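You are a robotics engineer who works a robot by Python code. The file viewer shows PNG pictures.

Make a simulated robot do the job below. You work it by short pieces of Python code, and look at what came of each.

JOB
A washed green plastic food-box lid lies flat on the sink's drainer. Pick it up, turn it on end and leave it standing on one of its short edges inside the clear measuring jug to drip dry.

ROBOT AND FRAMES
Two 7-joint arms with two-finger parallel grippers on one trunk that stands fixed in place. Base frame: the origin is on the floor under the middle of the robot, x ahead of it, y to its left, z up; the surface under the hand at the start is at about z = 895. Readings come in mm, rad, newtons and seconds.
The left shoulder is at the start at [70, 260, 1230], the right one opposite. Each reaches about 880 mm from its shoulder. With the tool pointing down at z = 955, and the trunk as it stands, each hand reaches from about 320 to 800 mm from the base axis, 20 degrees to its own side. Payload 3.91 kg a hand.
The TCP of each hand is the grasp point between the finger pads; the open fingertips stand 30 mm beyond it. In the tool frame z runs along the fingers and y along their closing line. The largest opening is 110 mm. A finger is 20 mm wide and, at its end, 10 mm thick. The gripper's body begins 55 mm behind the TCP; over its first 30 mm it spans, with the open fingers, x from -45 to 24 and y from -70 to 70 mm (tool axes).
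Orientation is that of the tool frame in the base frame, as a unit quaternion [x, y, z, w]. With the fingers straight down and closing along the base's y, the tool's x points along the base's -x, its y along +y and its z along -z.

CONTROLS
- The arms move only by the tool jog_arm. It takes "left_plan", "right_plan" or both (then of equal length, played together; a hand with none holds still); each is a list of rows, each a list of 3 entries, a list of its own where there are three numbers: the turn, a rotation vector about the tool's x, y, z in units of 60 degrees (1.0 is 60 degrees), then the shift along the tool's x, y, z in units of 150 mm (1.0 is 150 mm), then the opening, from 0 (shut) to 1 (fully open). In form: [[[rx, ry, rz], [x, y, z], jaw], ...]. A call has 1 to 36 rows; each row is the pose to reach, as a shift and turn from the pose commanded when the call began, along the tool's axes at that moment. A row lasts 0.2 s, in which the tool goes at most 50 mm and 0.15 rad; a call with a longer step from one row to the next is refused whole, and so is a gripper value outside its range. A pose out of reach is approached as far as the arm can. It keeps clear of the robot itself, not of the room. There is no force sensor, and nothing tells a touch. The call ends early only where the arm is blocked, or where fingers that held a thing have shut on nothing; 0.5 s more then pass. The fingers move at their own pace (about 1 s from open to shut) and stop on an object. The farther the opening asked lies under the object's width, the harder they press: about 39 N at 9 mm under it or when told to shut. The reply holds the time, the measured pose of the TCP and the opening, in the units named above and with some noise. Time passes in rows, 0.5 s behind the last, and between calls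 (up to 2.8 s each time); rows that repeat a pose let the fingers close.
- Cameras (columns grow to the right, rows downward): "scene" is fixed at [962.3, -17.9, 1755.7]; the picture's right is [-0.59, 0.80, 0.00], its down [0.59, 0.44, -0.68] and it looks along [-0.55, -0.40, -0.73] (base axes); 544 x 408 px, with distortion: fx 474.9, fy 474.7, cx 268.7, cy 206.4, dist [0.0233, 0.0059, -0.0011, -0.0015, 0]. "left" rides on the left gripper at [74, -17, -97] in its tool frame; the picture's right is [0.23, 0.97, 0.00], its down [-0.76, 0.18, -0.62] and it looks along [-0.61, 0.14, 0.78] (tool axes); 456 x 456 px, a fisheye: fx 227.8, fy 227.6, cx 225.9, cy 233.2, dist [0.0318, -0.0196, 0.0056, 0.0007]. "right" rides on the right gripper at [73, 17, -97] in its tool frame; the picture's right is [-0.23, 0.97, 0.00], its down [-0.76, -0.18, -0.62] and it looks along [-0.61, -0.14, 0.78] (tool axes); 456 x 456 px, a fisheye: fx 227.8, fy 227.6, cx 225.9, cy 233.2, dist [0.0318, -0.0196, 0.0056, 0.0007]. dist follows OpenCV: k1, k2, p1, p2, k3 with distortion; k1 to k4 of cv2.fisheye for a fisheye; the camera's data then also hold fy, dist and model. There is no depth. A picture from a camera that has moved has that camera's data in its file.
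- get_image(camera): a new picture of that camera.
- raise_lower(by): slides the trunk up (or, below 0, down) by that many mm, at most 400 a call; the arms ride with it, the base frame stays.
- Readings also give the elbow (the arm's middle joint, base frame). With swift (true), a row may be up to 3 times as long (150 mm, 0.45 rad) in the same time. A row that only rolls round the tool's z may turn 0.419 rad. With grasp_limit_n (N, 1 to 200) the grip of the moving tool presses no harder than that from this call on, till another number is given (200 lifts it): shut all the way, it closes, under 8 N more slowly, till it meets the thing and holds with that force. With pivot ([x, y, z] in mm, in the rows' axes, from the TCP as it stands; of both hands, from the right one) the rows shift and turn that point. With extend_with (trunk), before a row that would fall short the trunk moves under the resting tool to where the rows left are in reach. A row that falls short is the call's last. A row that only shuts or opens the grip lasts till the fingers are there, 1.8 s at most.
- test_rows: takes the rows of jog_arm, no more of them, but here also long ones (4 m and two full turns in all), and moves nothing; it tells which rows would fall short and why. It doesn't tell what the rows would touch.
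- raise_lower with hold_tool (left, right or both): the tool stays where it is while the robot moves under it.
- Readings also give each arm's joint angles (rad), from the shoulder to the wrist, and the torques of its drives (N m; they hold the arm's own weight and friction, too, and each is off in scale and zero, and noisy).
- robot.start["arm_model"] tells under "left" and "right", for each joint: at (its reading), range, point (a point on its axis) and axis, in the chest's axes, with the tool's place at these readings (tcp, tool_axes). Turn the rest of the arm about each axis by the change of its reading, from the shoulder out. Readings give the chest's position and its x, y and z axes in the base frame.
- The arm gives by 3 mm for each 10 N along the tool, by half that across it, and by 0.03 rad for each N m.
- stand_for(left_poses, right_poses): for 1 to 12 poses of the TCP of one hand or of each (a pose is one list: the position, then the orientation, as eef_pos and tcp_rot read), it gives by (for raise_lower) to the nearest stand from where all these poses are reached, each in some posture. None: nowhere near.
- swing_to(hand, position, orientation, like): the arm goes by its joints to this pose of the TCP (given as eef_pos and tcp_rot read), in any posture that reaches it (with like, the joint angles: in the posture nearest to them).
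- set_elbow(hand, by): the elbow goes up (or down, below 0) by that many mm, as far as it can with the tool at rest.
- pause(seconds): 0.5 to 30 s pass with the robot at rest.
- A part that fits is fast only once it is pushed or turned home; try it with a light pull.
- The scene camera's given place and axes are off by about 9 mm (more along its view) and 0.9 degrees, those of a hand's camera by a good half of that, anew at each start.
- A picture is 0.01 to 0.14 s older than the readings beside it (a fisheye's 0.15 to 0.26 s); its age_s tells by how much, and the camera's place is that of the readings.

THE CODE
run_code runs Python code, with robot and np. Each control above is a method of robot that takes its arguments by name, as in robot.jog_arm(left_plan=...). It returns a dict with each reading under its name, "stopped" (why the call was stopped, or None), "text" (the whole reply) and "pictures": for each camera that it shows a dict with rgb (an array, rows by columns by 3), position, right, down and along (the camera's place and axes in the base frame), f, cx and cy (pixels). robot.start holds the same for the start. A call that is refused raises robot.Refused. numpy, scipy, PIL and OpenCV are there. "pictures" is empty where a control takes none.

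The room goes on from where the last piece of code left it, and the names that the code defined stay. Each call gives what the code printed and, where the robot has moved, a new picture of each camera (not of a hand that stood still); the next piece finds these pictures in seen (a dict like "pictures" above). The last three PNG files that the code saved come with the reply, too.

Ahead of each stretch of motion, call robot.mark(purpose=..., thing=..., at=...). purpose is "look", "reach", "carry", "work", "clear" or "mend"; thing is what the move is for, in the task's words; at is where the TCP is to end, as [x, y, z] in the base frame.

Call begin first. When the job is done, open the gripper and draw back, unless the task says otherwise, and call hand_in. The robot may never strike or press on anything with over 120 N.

Request:
begin()

```text
The code runs in /workdir/runs/start0.
time_s: 0.0
left_eef_pos: [455.4, -40.4, 1295.9]
left_tcp_rot: [0.0, 1.0, 0.0, 0.0]
left_gripper_width: 109.9
left_joint angles: [2.681, -0.192, -2.222, 1.428, -0.735, 1.19, -2.93]
left_joint torques: [14.65, 9.85, 3.11, -6.09, 0.09, -0.03, -0.08]
left_elbow: [250.9, 162.7, 1552.4]
right_eef_pos: [348.5, -528.3, 1307.3]
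right_tcp_rot: [0.0, 1.0, 0.0, 0.001]
right_gripper_width: 110.0
right_joint angles: [0.007, 2.527, 0.038, 1.726, -1.4, 0.948, 1.831]
right_joint torques: [8.81, 12.8, 5.48, -5.02, -0.01, 0.03, -0.05]
right_elbow: [96.5, -477.1, 1540.6]
trunk travel left (down, up): [-740.0, 200.0]
chest position: [-0.2, 0.0, 1229.4]
chest axes: [[1.0, 0.0, -0.0001], [0.0, 1.0, 0.0002], [0.0001, -0.0002, 1.0]]
at 0 s; pictures: scene, right, left
```

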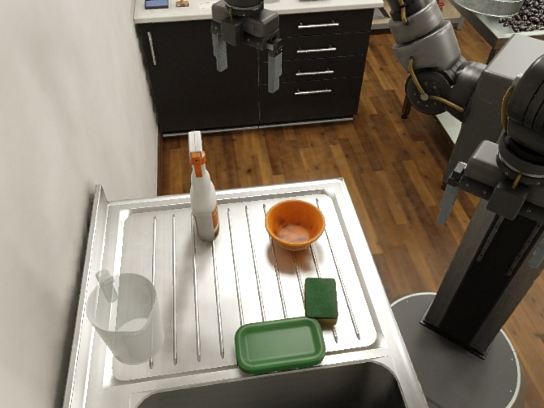

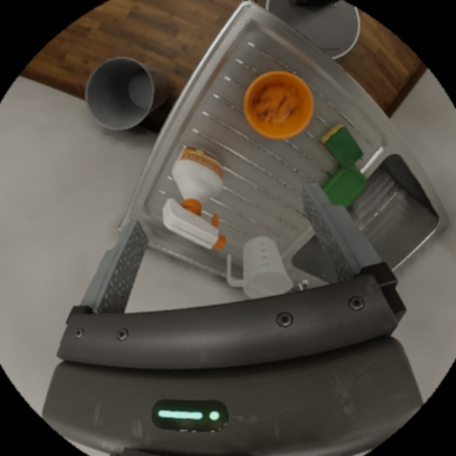

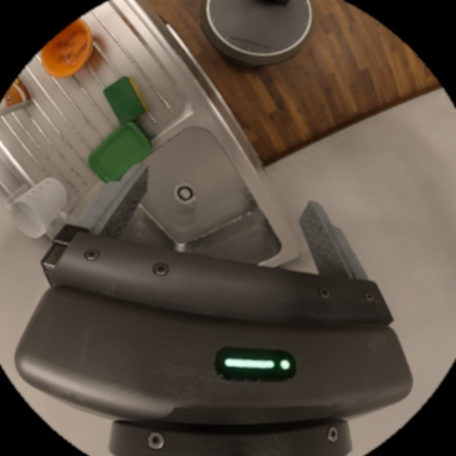

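```python
import cv2, os, json
from PIL import Image
from scipy.spatial.transform import Rotation as R
S=robot.start
print(S.keys())
for k,v in S['pictures'].items():
    print(k,{a:b for a,b in v.items() if a!='rgb'})
print(S['arm_model'])
def crop(p,box,s,name):
    im=Image.fromarray(p['rgb']).crop(box)
    im=im.resize((im.width*s,im.height*s),Image.BICUBIC)
    im.save(name)
P0=S['pictures']
crop(P0['scene'],(50,120,420,408),3,'a.png')
crop(P0['left'],(0,0,300,300),3,'b.png')
crop(P0['right'],(140,20,456,336),3,'c.png')
```

```text
dict_keys(['stopped', 'text', 'time_s', 'left_eef_pos', 'left_tcp_rot', 'left_gripper_width', 'left_joint angles', 'left_joint torques', 'left_elbow', 'right_eef_pos', 'right_tcp_rot', 'right_gripper_width', 'right_joint angles', 'right_joint torques', 'right_elbow', 'trunk travel left (down, up)', 'chest position', 'chest axes', 'pictures', 'arm_model'])
scene {'position': array([ 962.3,  -17.9, 1755.7]), 'right': array([-0.5941,  0.8044,  0.    ]), 'down': array([ 0.5895,  0.4354, -0.6803]), 'along': array([-0.5473, -0.4042, -0.7329]), 'f': 474.9, 'cx': 268.7, 'cy': 206.4, 'fy': 474.7, 'dist': array([ 0.0233,  0.0059, -0.0011, -0.0015,  0.    ]), 'model': 'radial', 'age_s': 0.095}
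right {'position': array([ 275.6, -511.2, 1404.5]), 'right': array([ 2.290e-01,  9.735e-01, -7.000e-04]), 'down': array([ 0.7605, -0.1784,  0.6244]), 'along': array([ 0.6076, -0.1435, -0.7811]), 'f': 227.8, 'cx': 225.9, 'cy': 233.2, 'fy': 227.6, 'dist': array([ 0.0318, -0.0196,  0.0056,  0.0007]), 'model': 'fisheye', 'age_s': 0.187}
left {'position': array([ 381.8,  -56.4, 1392.1]), 'right': array([-0.2293,  0.9734, -0.    ]), 'down': array([0.7621, 0.1795, 0.6221]), 'along': array([ 0.6056,  0.1426, -0.7829]), 'f': 227.8, 'cx': 225.9, 'cy': 233.2, 'fy': 227.6, 'dist': array([ 0.0318, -0.0196,  0.0056,  0.0007]), 'model': 'fisheye', 'age_s': 0.232}
{'left': {'at': [2.681, -0.19216, -2.2225, 1.4275, -0.73409, 1.18997, -2.93006], 'range': [[-1.15192, 2.96706], [-0.40143, 2.56563], [-2.56563, 2.56563], [0.03491, 2.51327], [-1.46608, 1.46608], [-2.00713, 2.00713], [-3.00197, 3.00197]], 'point': [[69.9, 188.1, 0.0], [69.9, 260.4, 0.0], [119.4, 238.8, 99.8], [249.7, 164.0, 320.2], [384.7, -24.0, 285.0], [455.1, -39.1, 256.2], [455.1, -39.1, 201.2]], 'axis': [[0.0, -1.0, 0.0002], [-0.8958, 0.0001, 0.4444], [-0.4362, 0.1908, -0.8794], [0.7637, 0.5953, -0.2496], [-0.3638, 0.0775, -0.9283], [0.2097, 0.9778, -0.0006], [0.0004, 0.0005, 1.0]], 'slides': [False, False, False, False, False, False, False], 'tcp': [455.0, -39.2, 66.2], 'tool_axes': [[-1.0, -0.0002, 0.0004], [-0.0002, 1.0, -0.0005], [-0.0004, -0.0005, -1.0]]}, 'right': {'at': [0.00768, 2.52706, 0.0384, 1.72683, -1.40045, 0.94719, 1.83137], 'range': [[-1.15192, 2.96706], [-0.40143, 2.56563], [-2.56563, 2.56563], [0.03491, 2.51327], [-1.46608, 1.46608], [-2.00713, 2.00713], [-3.00197, 3.00197]], 'point': [[69.9, -187.5, 0.1], [69.9, -259.9, 0.1], [69.1, -325.3, 92.9], [98.4, -477.0, 310.3], [332.3, -466.5, 312.8], [348.6, -527.3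, 267.6], [348.6, -527.3, 212.6]], 'axis': [[0.0, -1.0, 0.0002], [-1.0, 0.0, -0.0079], [-0.0064, -0.5764, 0.8172], [-0.0428, 0.8166, 0.5756], [0.149, -0.5645, 0.8119], [0.9663, 0.2573, 0.0016], [0.0016, 0.0001, -1.0]], 'slides': [False, False, False, False, False, False, False], 'tcp': [348.9, -527.3, 77.6], 'tool_axes': [[-1.0, 0.0003, -0.0016], [0.0003, 1.0, 0.0001], [0.0016, 0.0001, -1.0]]}}
at 0 s; pictures: a.png, b.png, c.png
```

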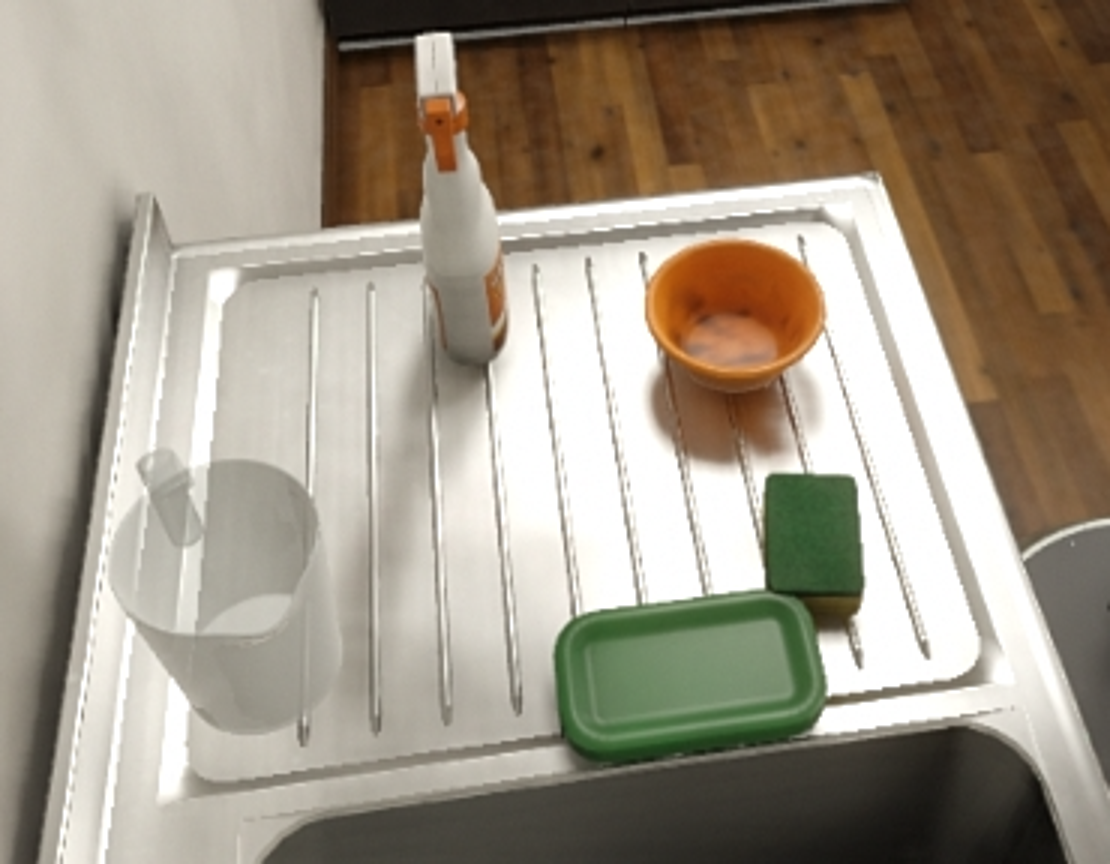

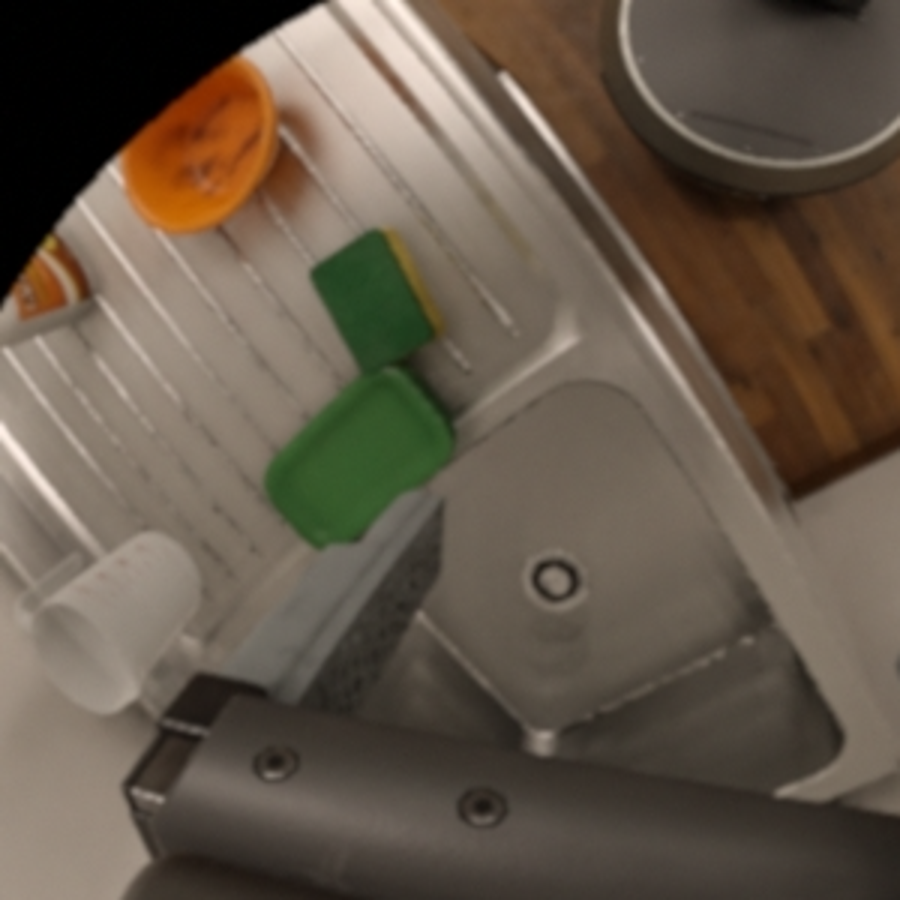

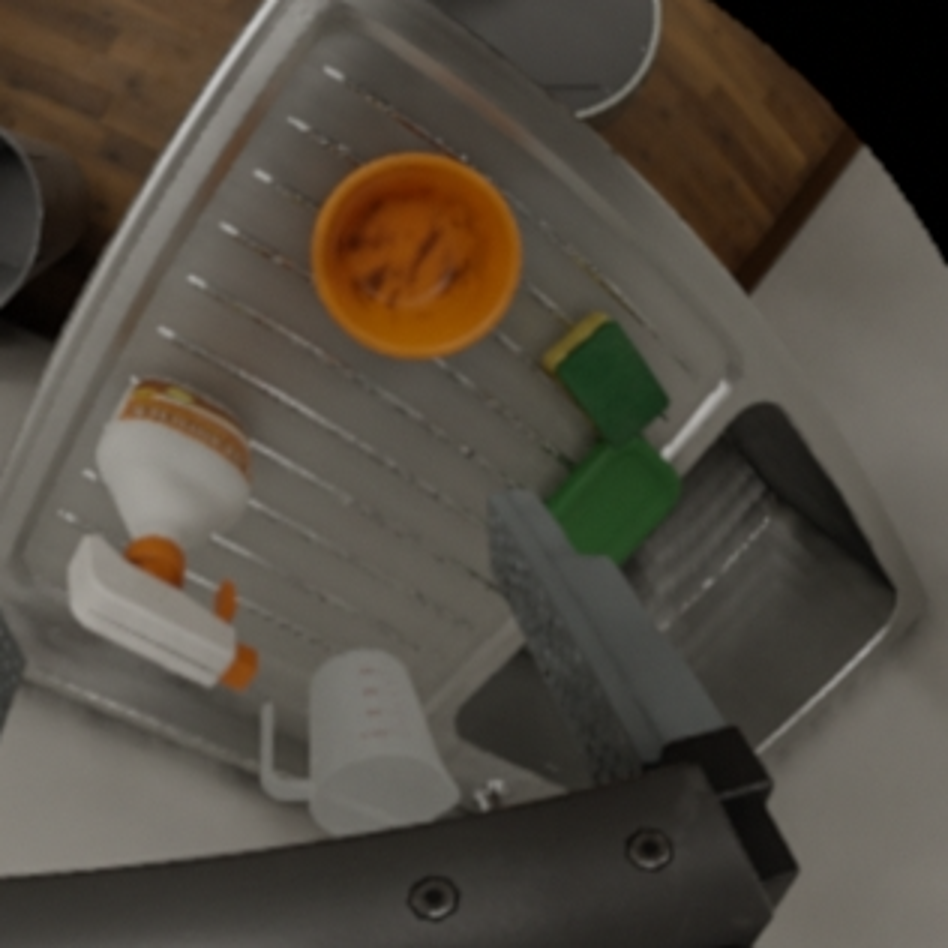

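```python
def K(p): return np.array([[p['f'],0,p['cx']],[0,p['fy'],p['cy']],[0,0,1.]])
def Rc(p): return np.stack([p['right'],p['down'],p['along']],1)
def ray(p,uv):
    uv=np.array(uv,float).reshape(-1,1,2)
    if p['model']=='fisheye': n=cv2.fisheye.undistortPoints(uv,K(p),np.array(p['dist']))
    else: n=cv2.undistortPoints(uv,K(p),np.array(p['dist']))
    n=n.reshape(-1,2); d=np.c_[n,np.ones(len(n))]@Rc(p).T
    return d/np.linalg.norm(d,axis=1,keepdims=True)
def proj(p,X):
    X=np.array(X,float).reshape(-1,3); c=(X-p['position'])@Rc(p)
    if p['model']=='fisheye':
        r=np.hypot(c[:,0],c[:,1]); th=np.arctan2(r,c[:,2]); k=p['dist']
        td=th*(1+k[0]*th**2+k[1]*th**4+k[2]*th**6+k[3]*th**8)
        s=td/np.maximum(r,1e-9)
        return np.c_[p['f']*c[:,0]*s+p['cx'],p['fy']*c[:,1]*s+p['cy']]
    x=c[:,0]/c[:,2];y=c[:,1]/c[:,2];k1,k2,p1,p2,k3=p['dist'];r2=x*x+y*y
    g=1+k1*r2+k2*r2**2+k3*r2**3
    return np.c_[p['f']*(x*g+2*p1*x*y+p2*(r2+2*x*x))+p['cx'],p['fy']*(y*g+p1*(r2+2*y*y)+2*p2*x*y)+p['cy']]
def onz(p,uv,z):
    d=ray(p,uv); t=(z-p['position'][2])/d[:,2]
    return p['position']+d*t[:,None]
def tri(obs):
    A=np.zeros((3,3));b=np.zeros(3)
    for p,uv in obs:
        d=ray(p,uv)[0];M=np.eye(3)-np.outer(d,d);A+=M;b+=M@p['position']
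    X=np.linalg.solve(A,b)
    return X.round(1),[ (proj(p,X)[0]-uv).round(1) for p,uv in obs]
def uc(uv,box,s): return (np.array(uv,float)+0.5)/s-0.5+np.array(box[:2])
sc,lf,rt=P0['scene'],P0['left'],P0['right']
A=lambda uv:(sc,uc(uv,(50,120),3));B=lambda uv:(lf,uc(uv,(0,0),3));C=lambda uv:(rt,uc(uv,(140,20),3))
print('sponge',tri([A((767,476)),B((311,272)),C((556,372))]))
print('sponge',tri([A((856,476)),B((381,229)),C((611,318))]))
print('sponge',tri([A((862,594)),B((436,333)),C((669,402))]))
print('rib end',tri([A((925,656)),B((517,336))]))
print('rib end',tri([A((860,666)),B((470,372)),C((668,420))]))
print('rib far',tri([A((800,237)),C((328,70))]))
print('rib far',tri([A((641,253)),C((223,227))]))
print('rib far',tri([A((535,266)),C((162,329))]))
print('rib far',tri([A((315,290)),C((62,514))]))
print('lid centre',tri([A((690,668)),B((360,460))]))
print('bowl',tri([A((736,305)),C((417,256))]))
def ortho(p,z,x0,x1,y0,y1,s,name=None,grid=50):
    # picture: up = +x, left = +y
    xs=np.arange(x1,x0,-1/s);ys=np.arange(y1,y0,-1/s)
    X,Y=np.meshgrid(xs,ys,indexing='ij')
    uv=proj(p,np.c_[X.ravel(),Y.ravel(),np.full(X.size,z)]).astype(np.float32)
    im=cv2.remap(p['rgb'],uv[:,0].reshape(X.shape),uv[:,1].reshape(X.shape),cv2.INTER_CUBIC)
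    im=np.ascontiguousarray(im)
    if grid:
        for x in range(int(np.ceil(x0/grid))*grid,int(x1),grid):
            r=int((x1-x)*s);cv2.line(im,(0,r),(12,r),(255,0,0),1);cv2.putText(im,str(x),(14,r+4),0,0.4,(255,0,0),1)
            for y in range(int(np.ceil(y0/grid))*grid,int(y1),grid):
                cv2.drawMarker(im,(int((y1-y)*s),r),(255,0,0),0,5,1)
        for y in range(int(np.ceil(y0/grid))*grid,int(y1),grid):
            c=int((y1-y)*s);cv2.putText(im,str(y),(c-14,12),0,0.4,(255,0,0),1)
    if name: Image.fromarray(im).save(name)
    return im
ortho(sc,895,100,1000,-800,300,1,'a.png');ortho(lf,895,100,1000,-800,300,1,'b.png');ortho(rt,895,100,1000,-800,300,1,'c.png')
```

```text
sponge (array([ 447.7, -310.4,  901.1]), [array([-4.1, -2.3]), array([1.2, 3.8]), array([ 2. , -4.6])])
sponge (array([ 410.7, -258.8,  899.1]), [array([-4.4, -1.4]), array([1.2, 2.8]), array([ 2.3, -3.8])])
sponge (array([ 487. , -206.3,  898.8]), [array([-3.9, -2.6]), array([1.6, 4.4]), array([ 1.2, -4. ])])
rib end (array([ 479.4, -152.8,  858.8]), [array([-2.5, -2.1]), array([2.7, 0.5])])
rib end (array([ 519. , -186.3,  867.1]), [array([-4.5, -1.9]), array([1.2, 3.4]), array([ 1.5, -3.6])])
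rib far (array([ 199.3, -436.9,  854.3]), [array([-3.4,  0.5]), array([ 2.6, -2.9])])
rib far (array([ 302.2, -536.8,  862.7]), [array([-4.4, -0.5]), array([ 3.6, -3.6])])
rib far (array([ 368.1, -601. ,  865.4]), [array([-4.8, -1.4]), array([ 3.9, -3.7])])
rib far (array([ 499.3, -730.6,  873.6]), [array([-5.5, -3.2]), array([ 4.4, -3.9])])
lid centre (array([ 592. , -267.7,  883.4]), [array([-1.4, -1.7]), array([1.7, 0.3])])
bowl (array([ 345.2, -409.9,  918.2]), [array([-4.4,  0.1]), array([ 3.5, -3.3])])
at 0 s; pictures: a.png, b.png, c.png
```

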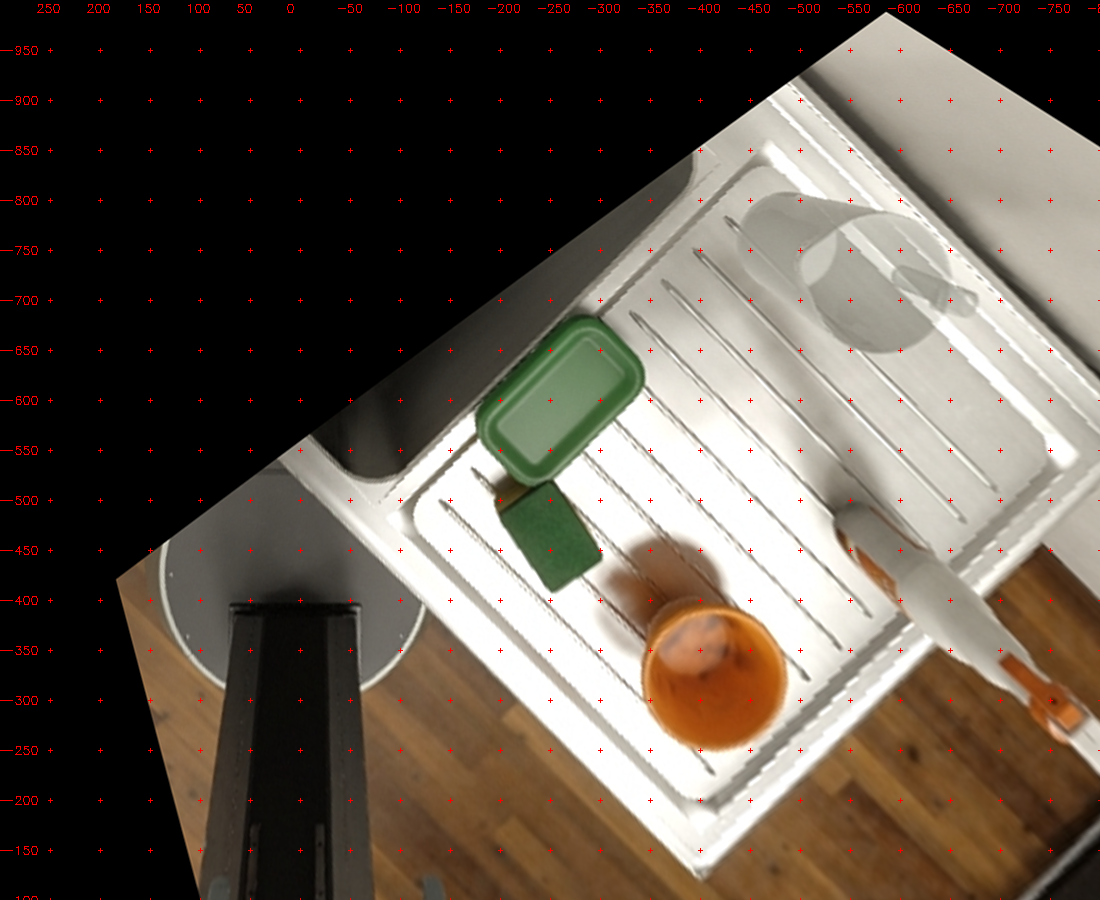

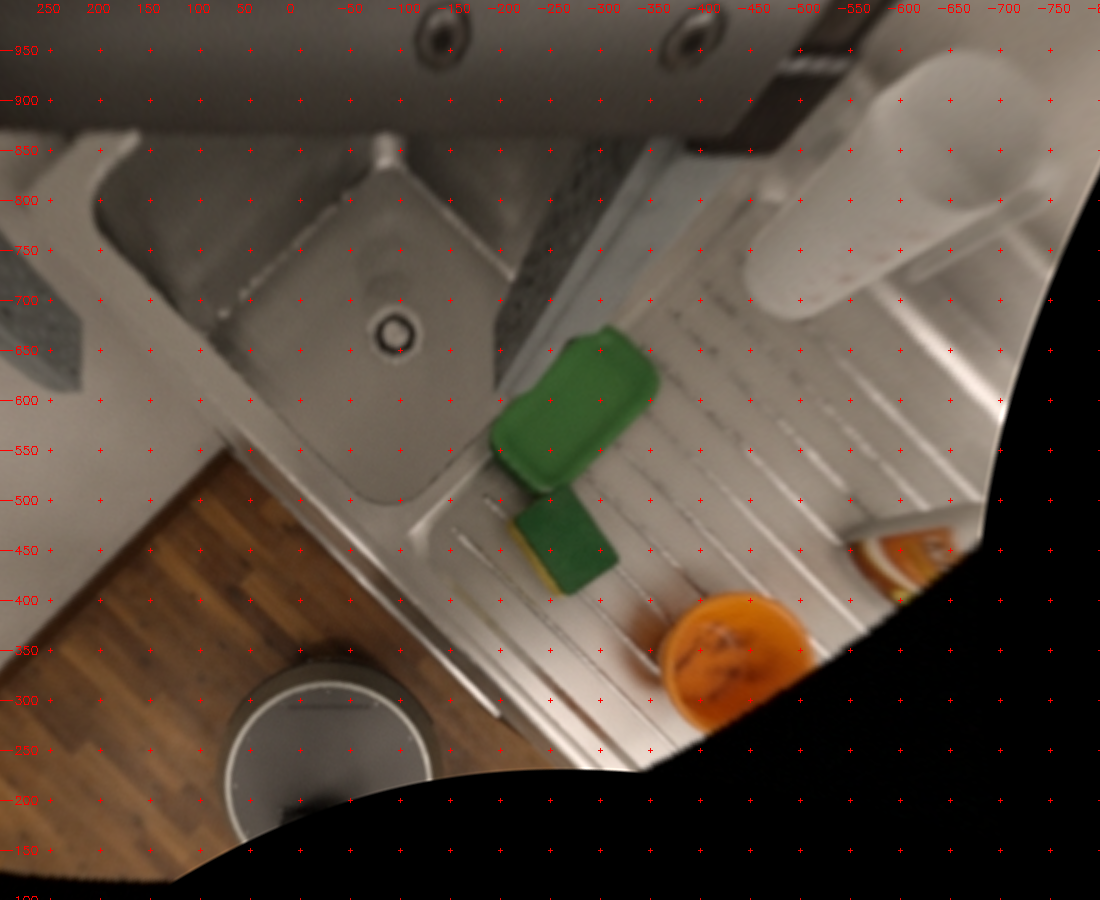

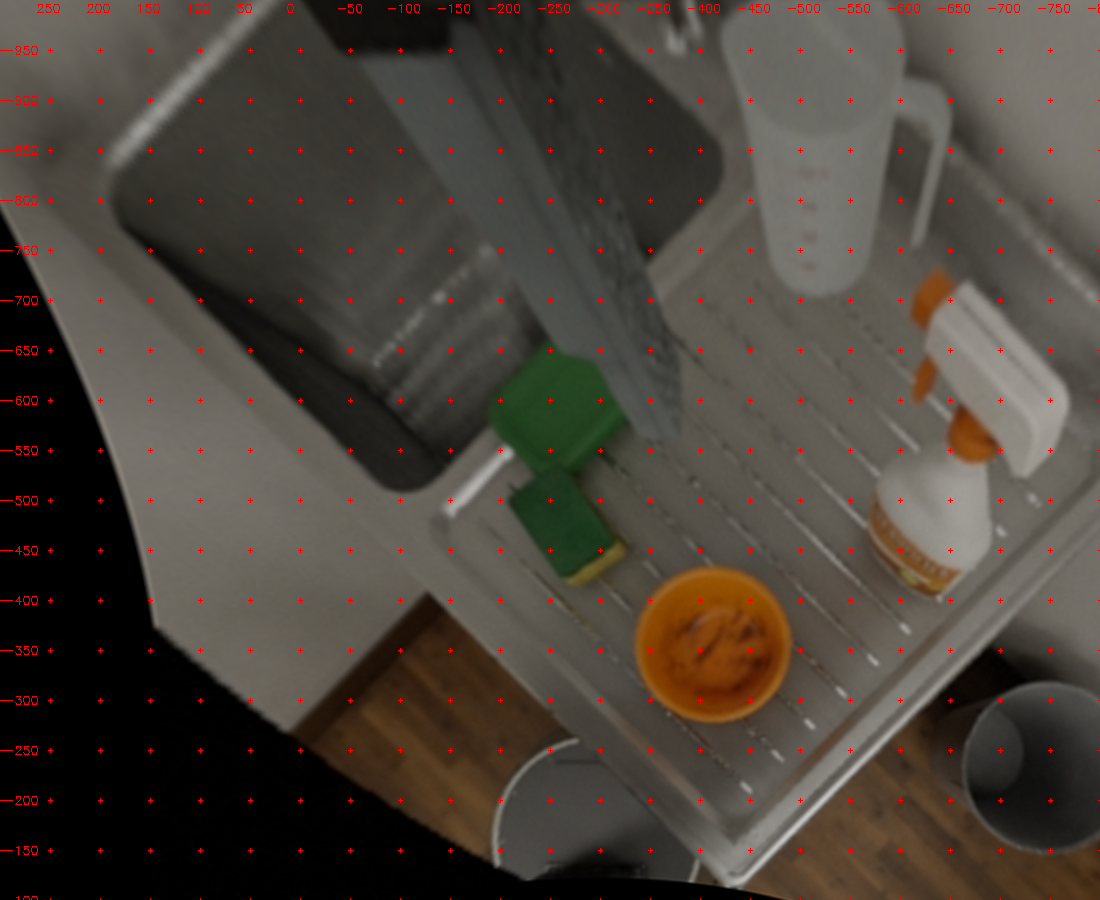

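```python
def avg(cam,n=8):
    ps=[robot.get_image(camera=cam)['pictures'][cam] for _ in range(n)]
    p=dict(ps[-1]); p['rgbf']=np.mean([q['rgb'].astype(float) for q in ps],0); p['rgb']=np.clip(p['rgbf']+.5,0,255).astype(np.uint8)
    for k in('position','right','down','along'): p[k]=np.mean([q[k] for q in ps],0)
    return p
sc=avg('scene');lf=avg('left');rt=avg('right')
print(lf['position'],rt['position'])
crop(sc,(225,270,350,385),9,'a.png')
crop(sc,(75,260,180,375),9,'b.png')
crop(lf,(70,70,170,200),8,'c.png')
```

```text
[ 381.8  -56.4 1392.1] [ 275.6 -511.2 1404.5]
at 0 s; pictures: a.png, b.png, c.png
```

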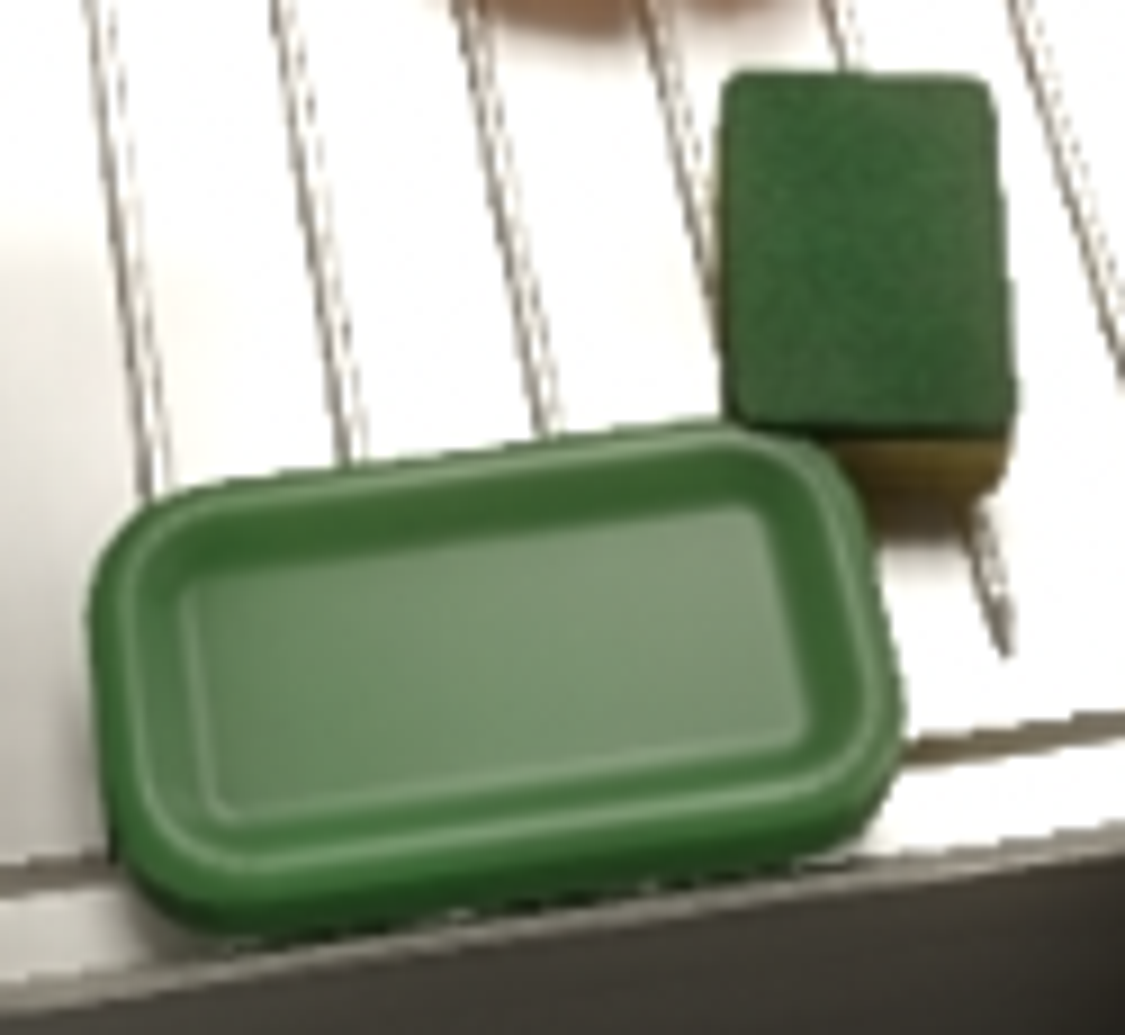

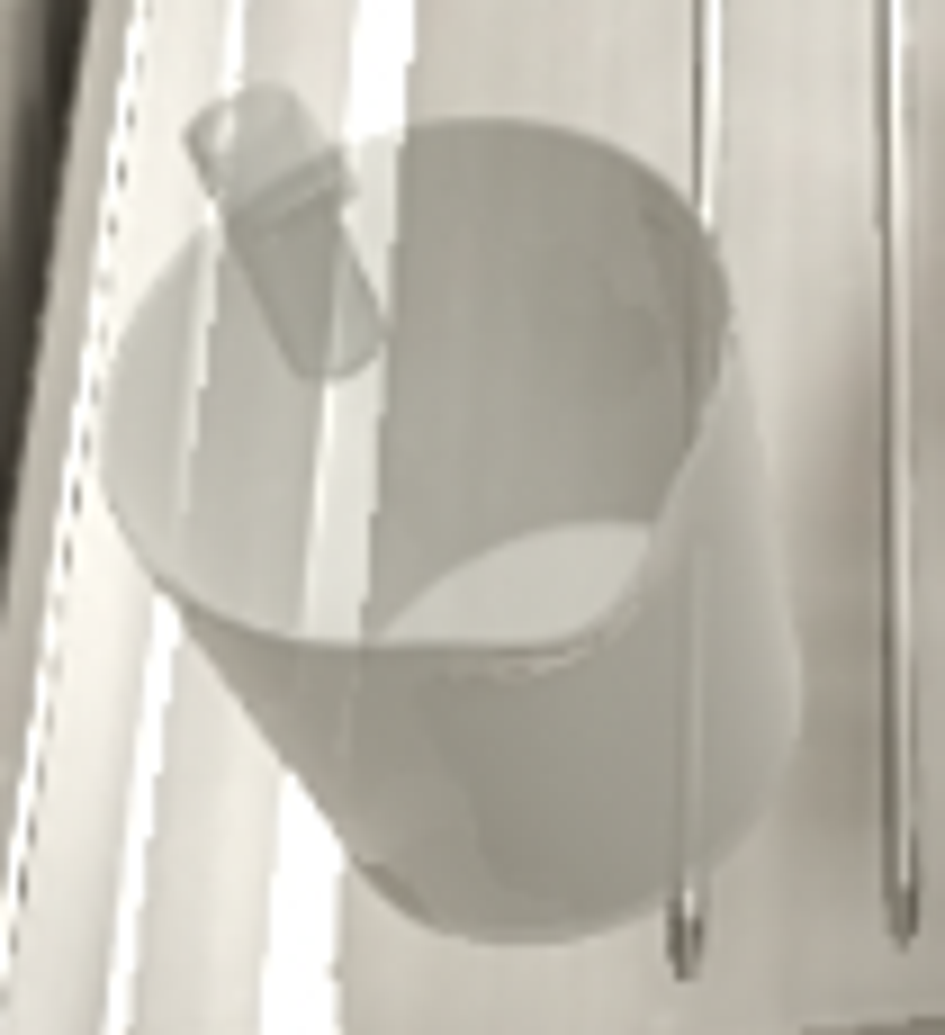

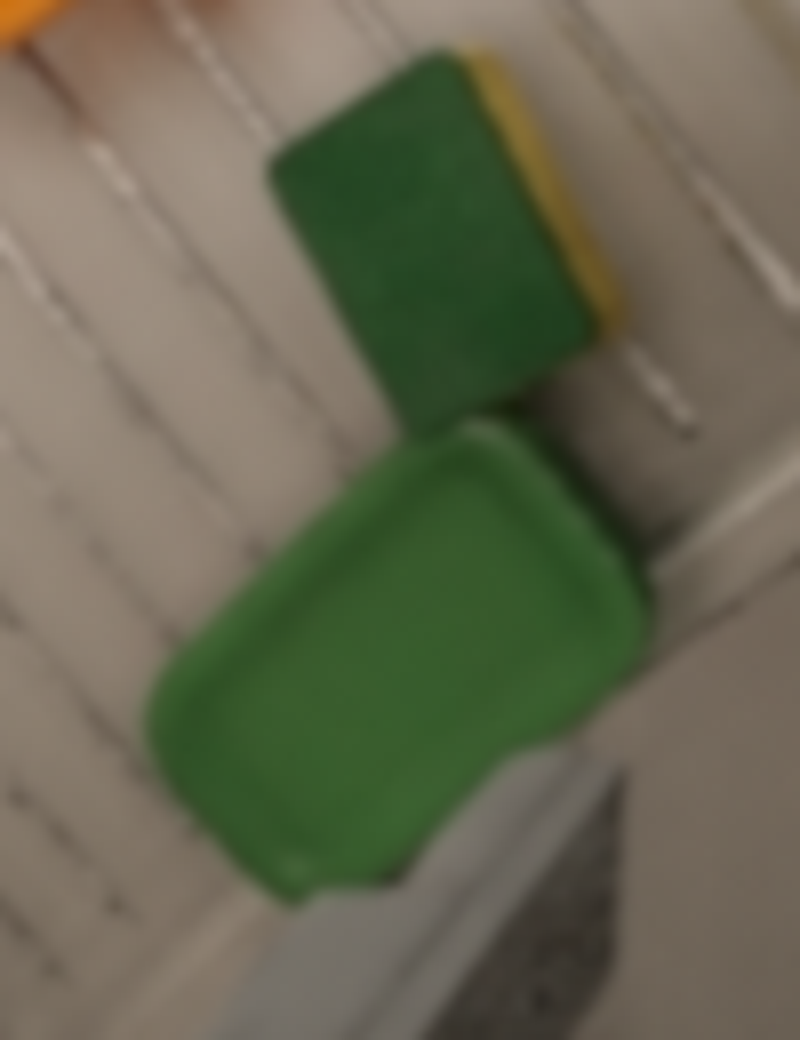

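```python
def crop2(p,box,s,name,gain=1,gamma=1,off=0):
    a=p.get('rgbf',p['rgb']).astype(np.float32)[box[1]:box[3],box[0]:box[2]]
    a=cv2.resize(a,None,fx=s,fy=s,interpolation=cv2.INTER_CUBIC)
    a=255*np.clip((a-off)*gain/255,0,1)**gamma
    a=a.astype(np.uint8)
    if name: Image.fromarray(a).save(name)
    return a
crop2(rt,(200,100,456,320),5,'a.png',1.7)
crop2(lf,(0,120,160,280),7,'b.png',1.4)
crop2(sc,(180,0,544,290),3,'c.png',1.2,0.8)
```

```text
at 0 s; pictures: a.png, b.png, c.png
```

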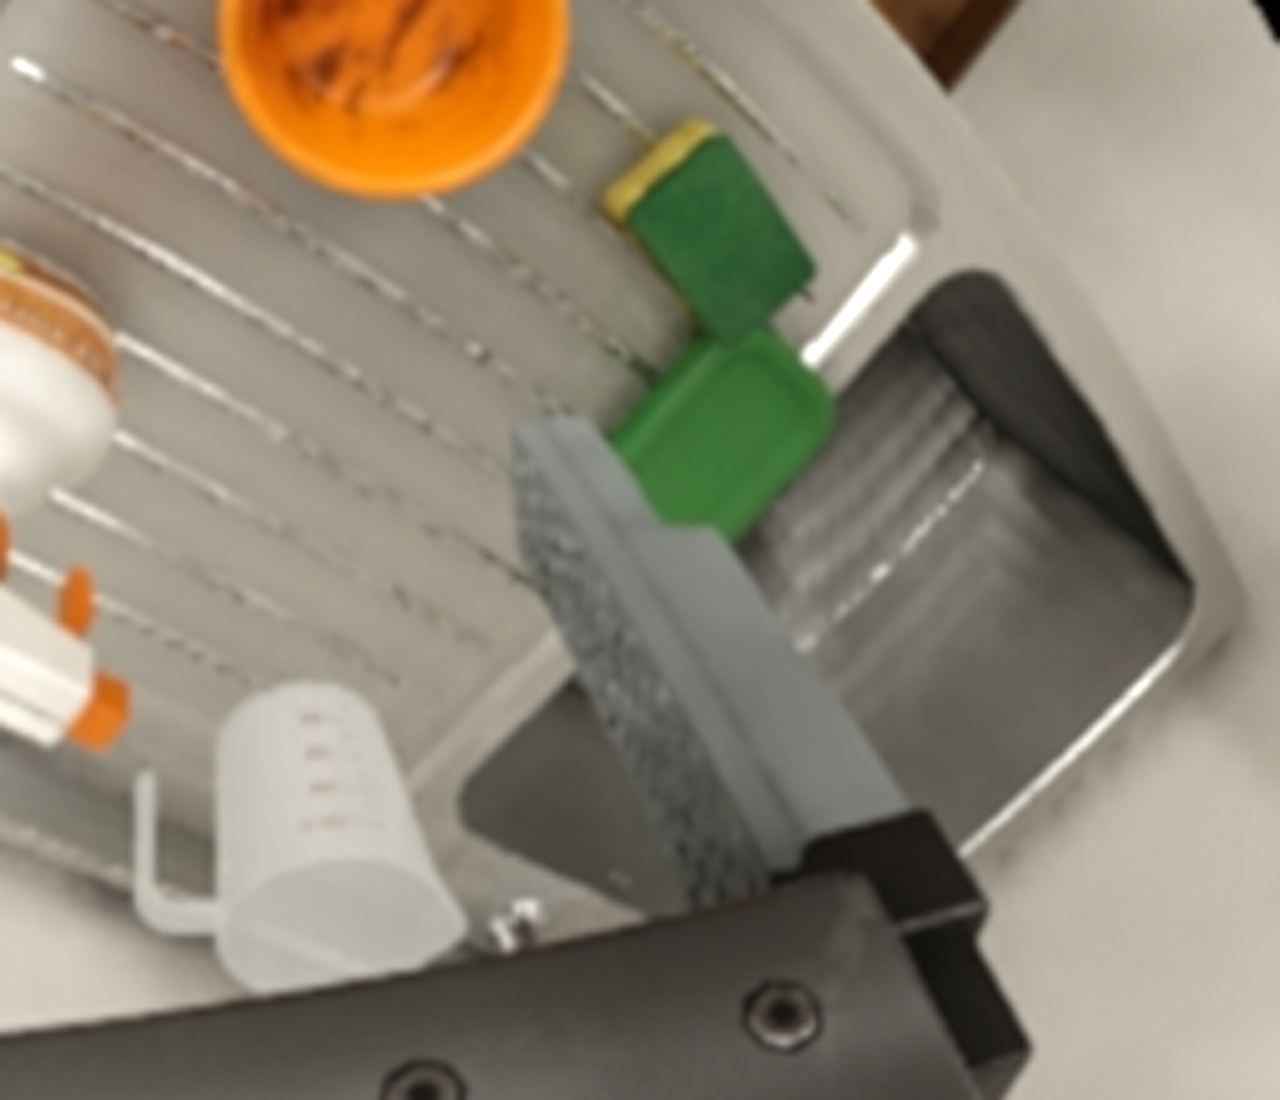

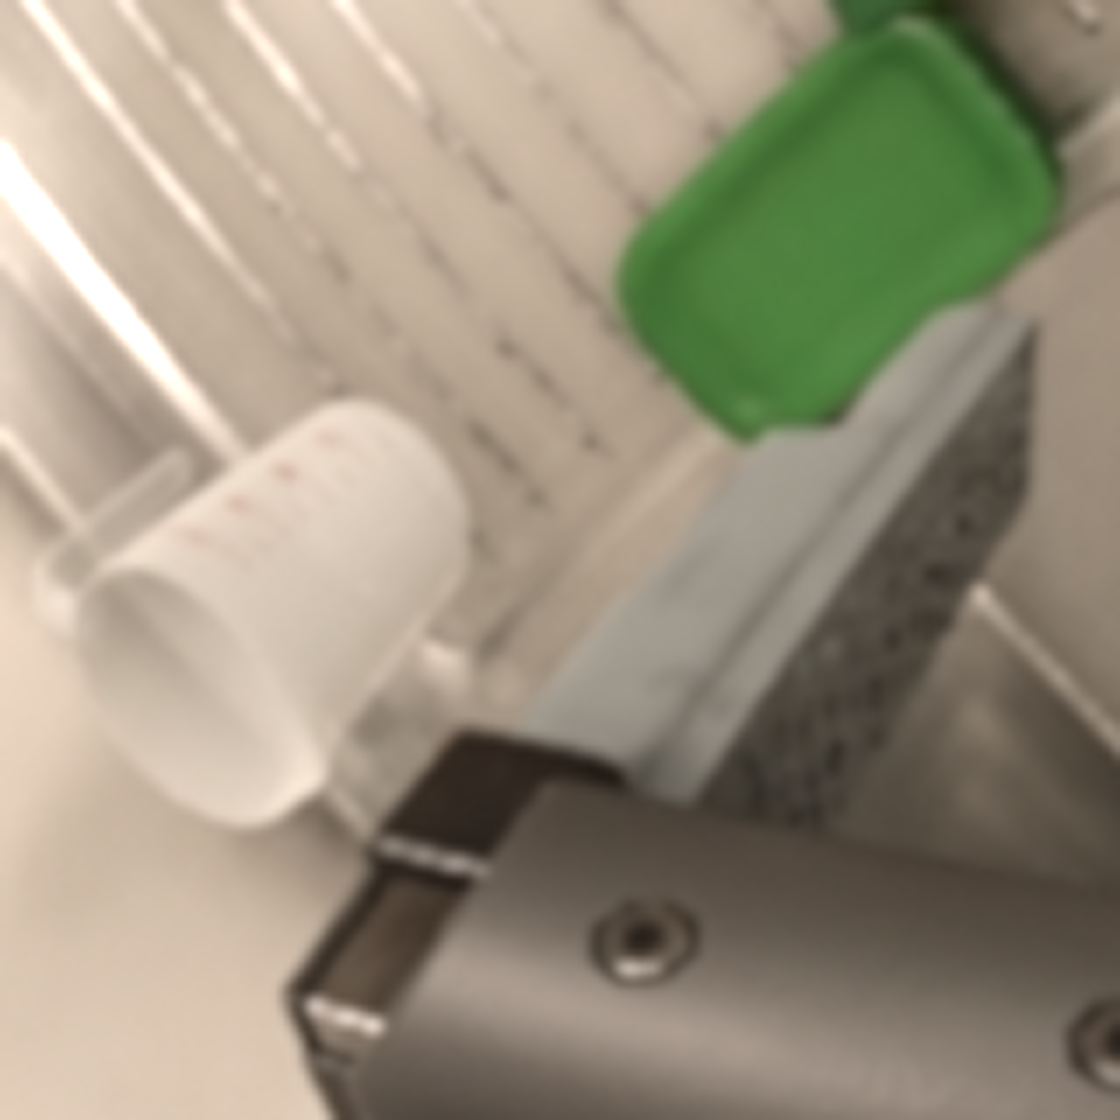

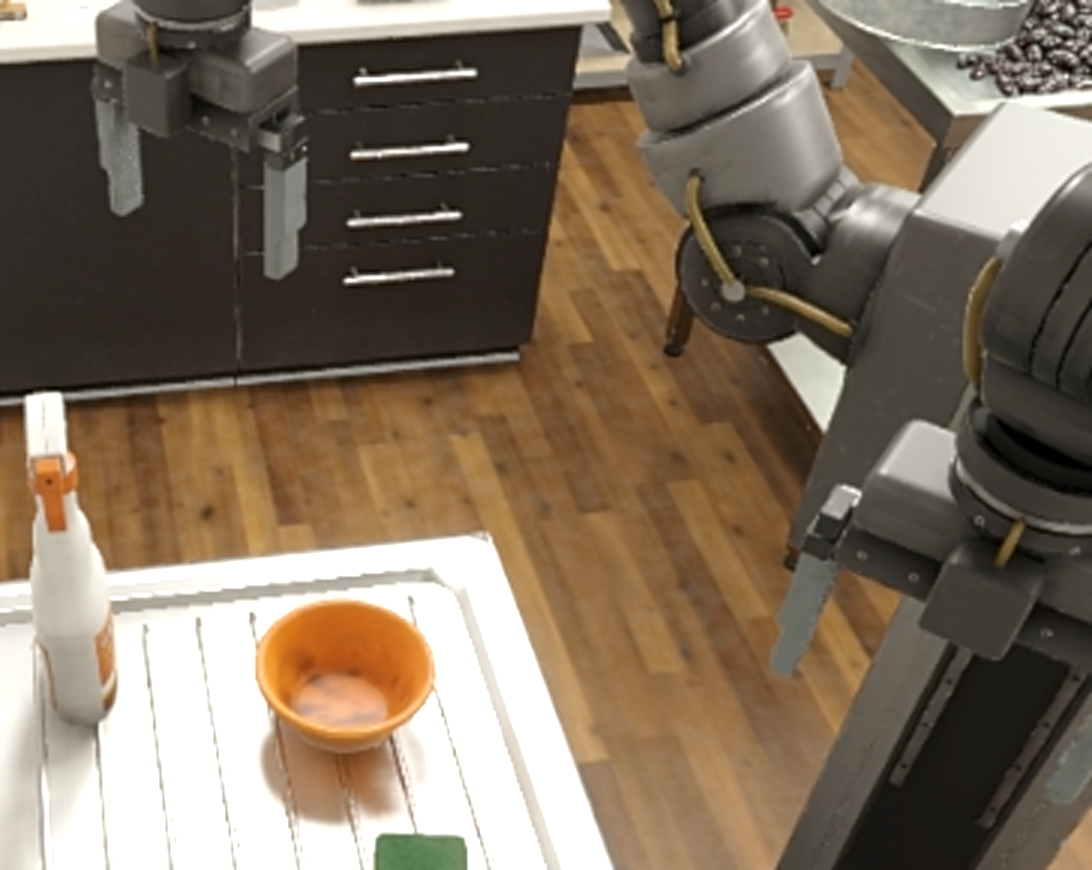

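```python
def T_of(r,h):
    return np.array(r[h+'_eef_pos'],float),R.from_quat(r[h+'_tcp_rot']).as_matrix()
def draw(p,box,s,pts,name,gain=1,gamma=1,lines=(),off=0):
    a=np.ascontiguousarray(crop2(p,box,s,None,gain,gamma,off))
    f=lambda X:((proj(p,X)-np.array(box[:2])+.5)*s-.5)
    if len(pts):
        for q in f(pts): cv2.drawMarker(a,(int(round(q[0])),int(round(q[1]))),(255,0,0),0,7,1)
    cols=[(255,0,0),(0,0,255),(255,255,0),(255,0,255),(0,255,255)]
    for i,L in enumerate(lines):
        cv2.polylines(a,[np.round(f(L)*16).astype(np.int32)],False,cols[i%5],1,cv2.LINE_AA,4)
    if name: Image.fromarray(a).save(name)
    return a
tipl=np.array([[x,sg*y,30] for sg in(-1,1) for x in(-10,10) for y in(55,65)])
pr,Rr=T_of(S,'right');pl,Rl=T_of(S,'left')
a=draw(sc,(200,0,300,100),7,pr+tipl@Rr.T,None,1.3,.8)
b=draw(sc,(430,170,544,270),7,pl+tipl@Rl.T,None,1.3,.8)
Image.fromarray(np.hstack([a,b])).save('a.png')
draw(rt,(60,150,400,330),4,pr+tipl@Rr.T,'b.png',1.6)
draw(lf,(60,130,400,310),4,pl+tipl@Rl.T,'c.png',1.4)
```

```text
at 0 s; pictures: a.png, b.png, c.png
```

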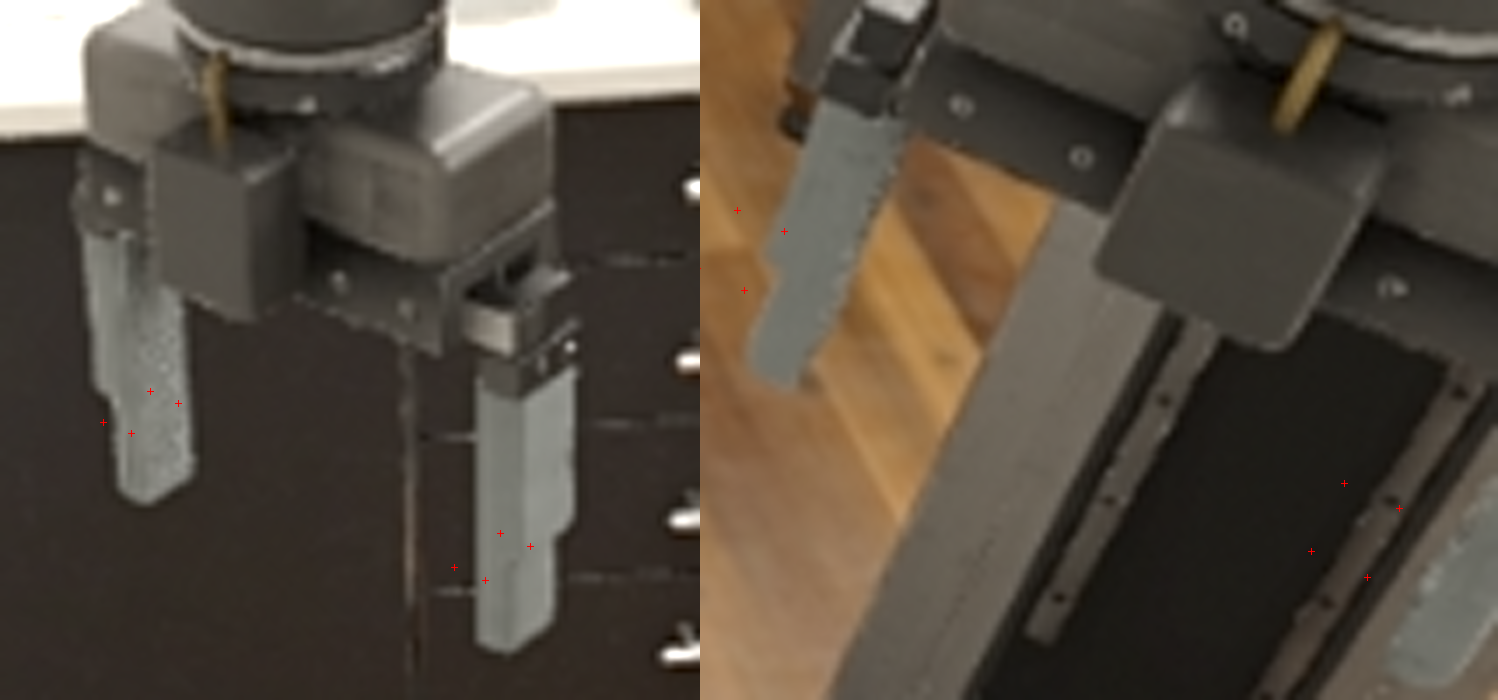

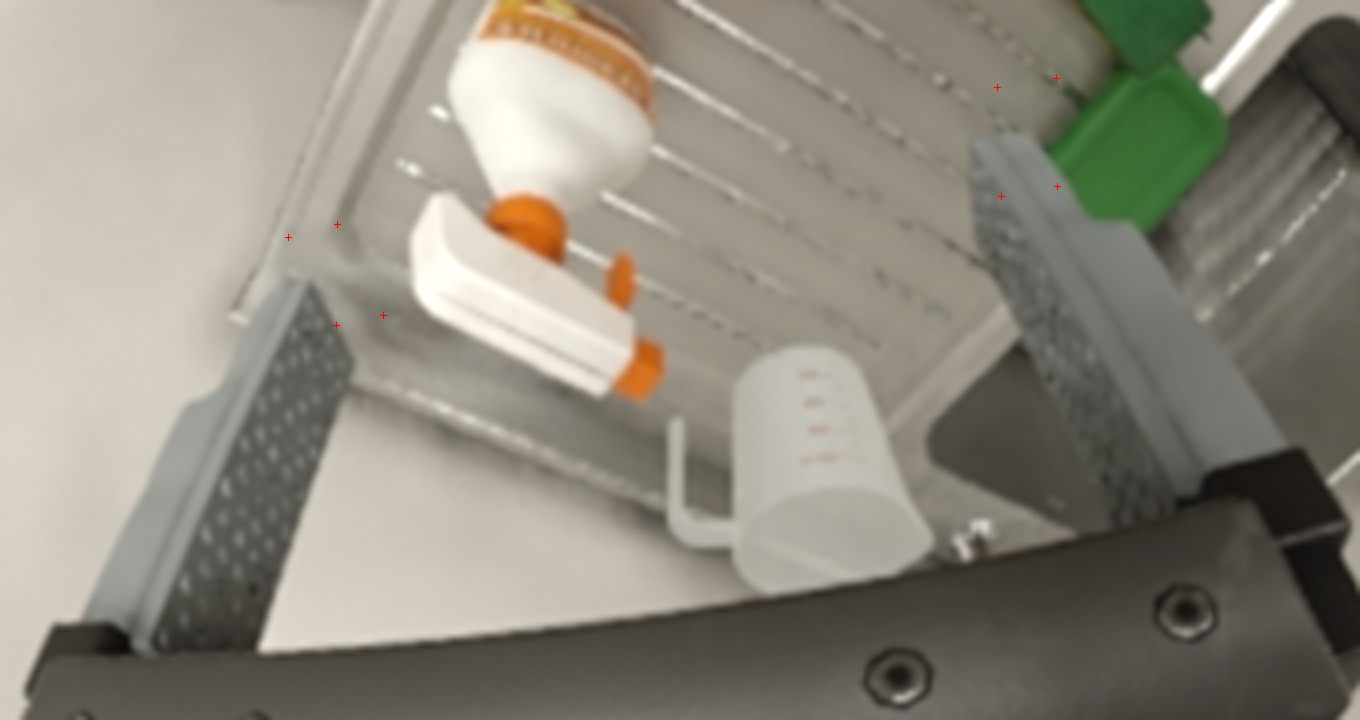

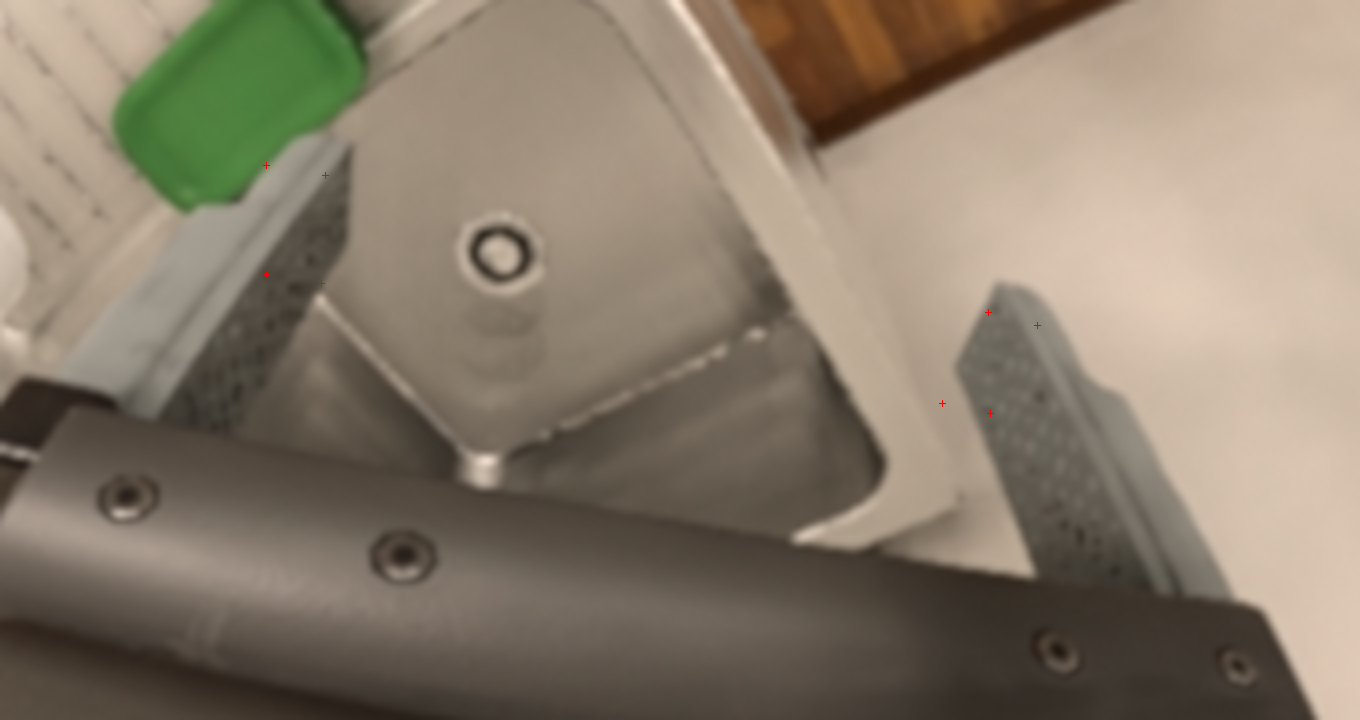

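```python
crop2(rt,(110,0,380,250),5,'a.png',1.7)
crop2(sc,(85,170,425,408),4,'b.png',1.0,1.5)
crop2(lf,(0,0,340,240),4,'c.png',1.4)
```

```text
at 0 s; pictures: a.png, b.png, c.png
```

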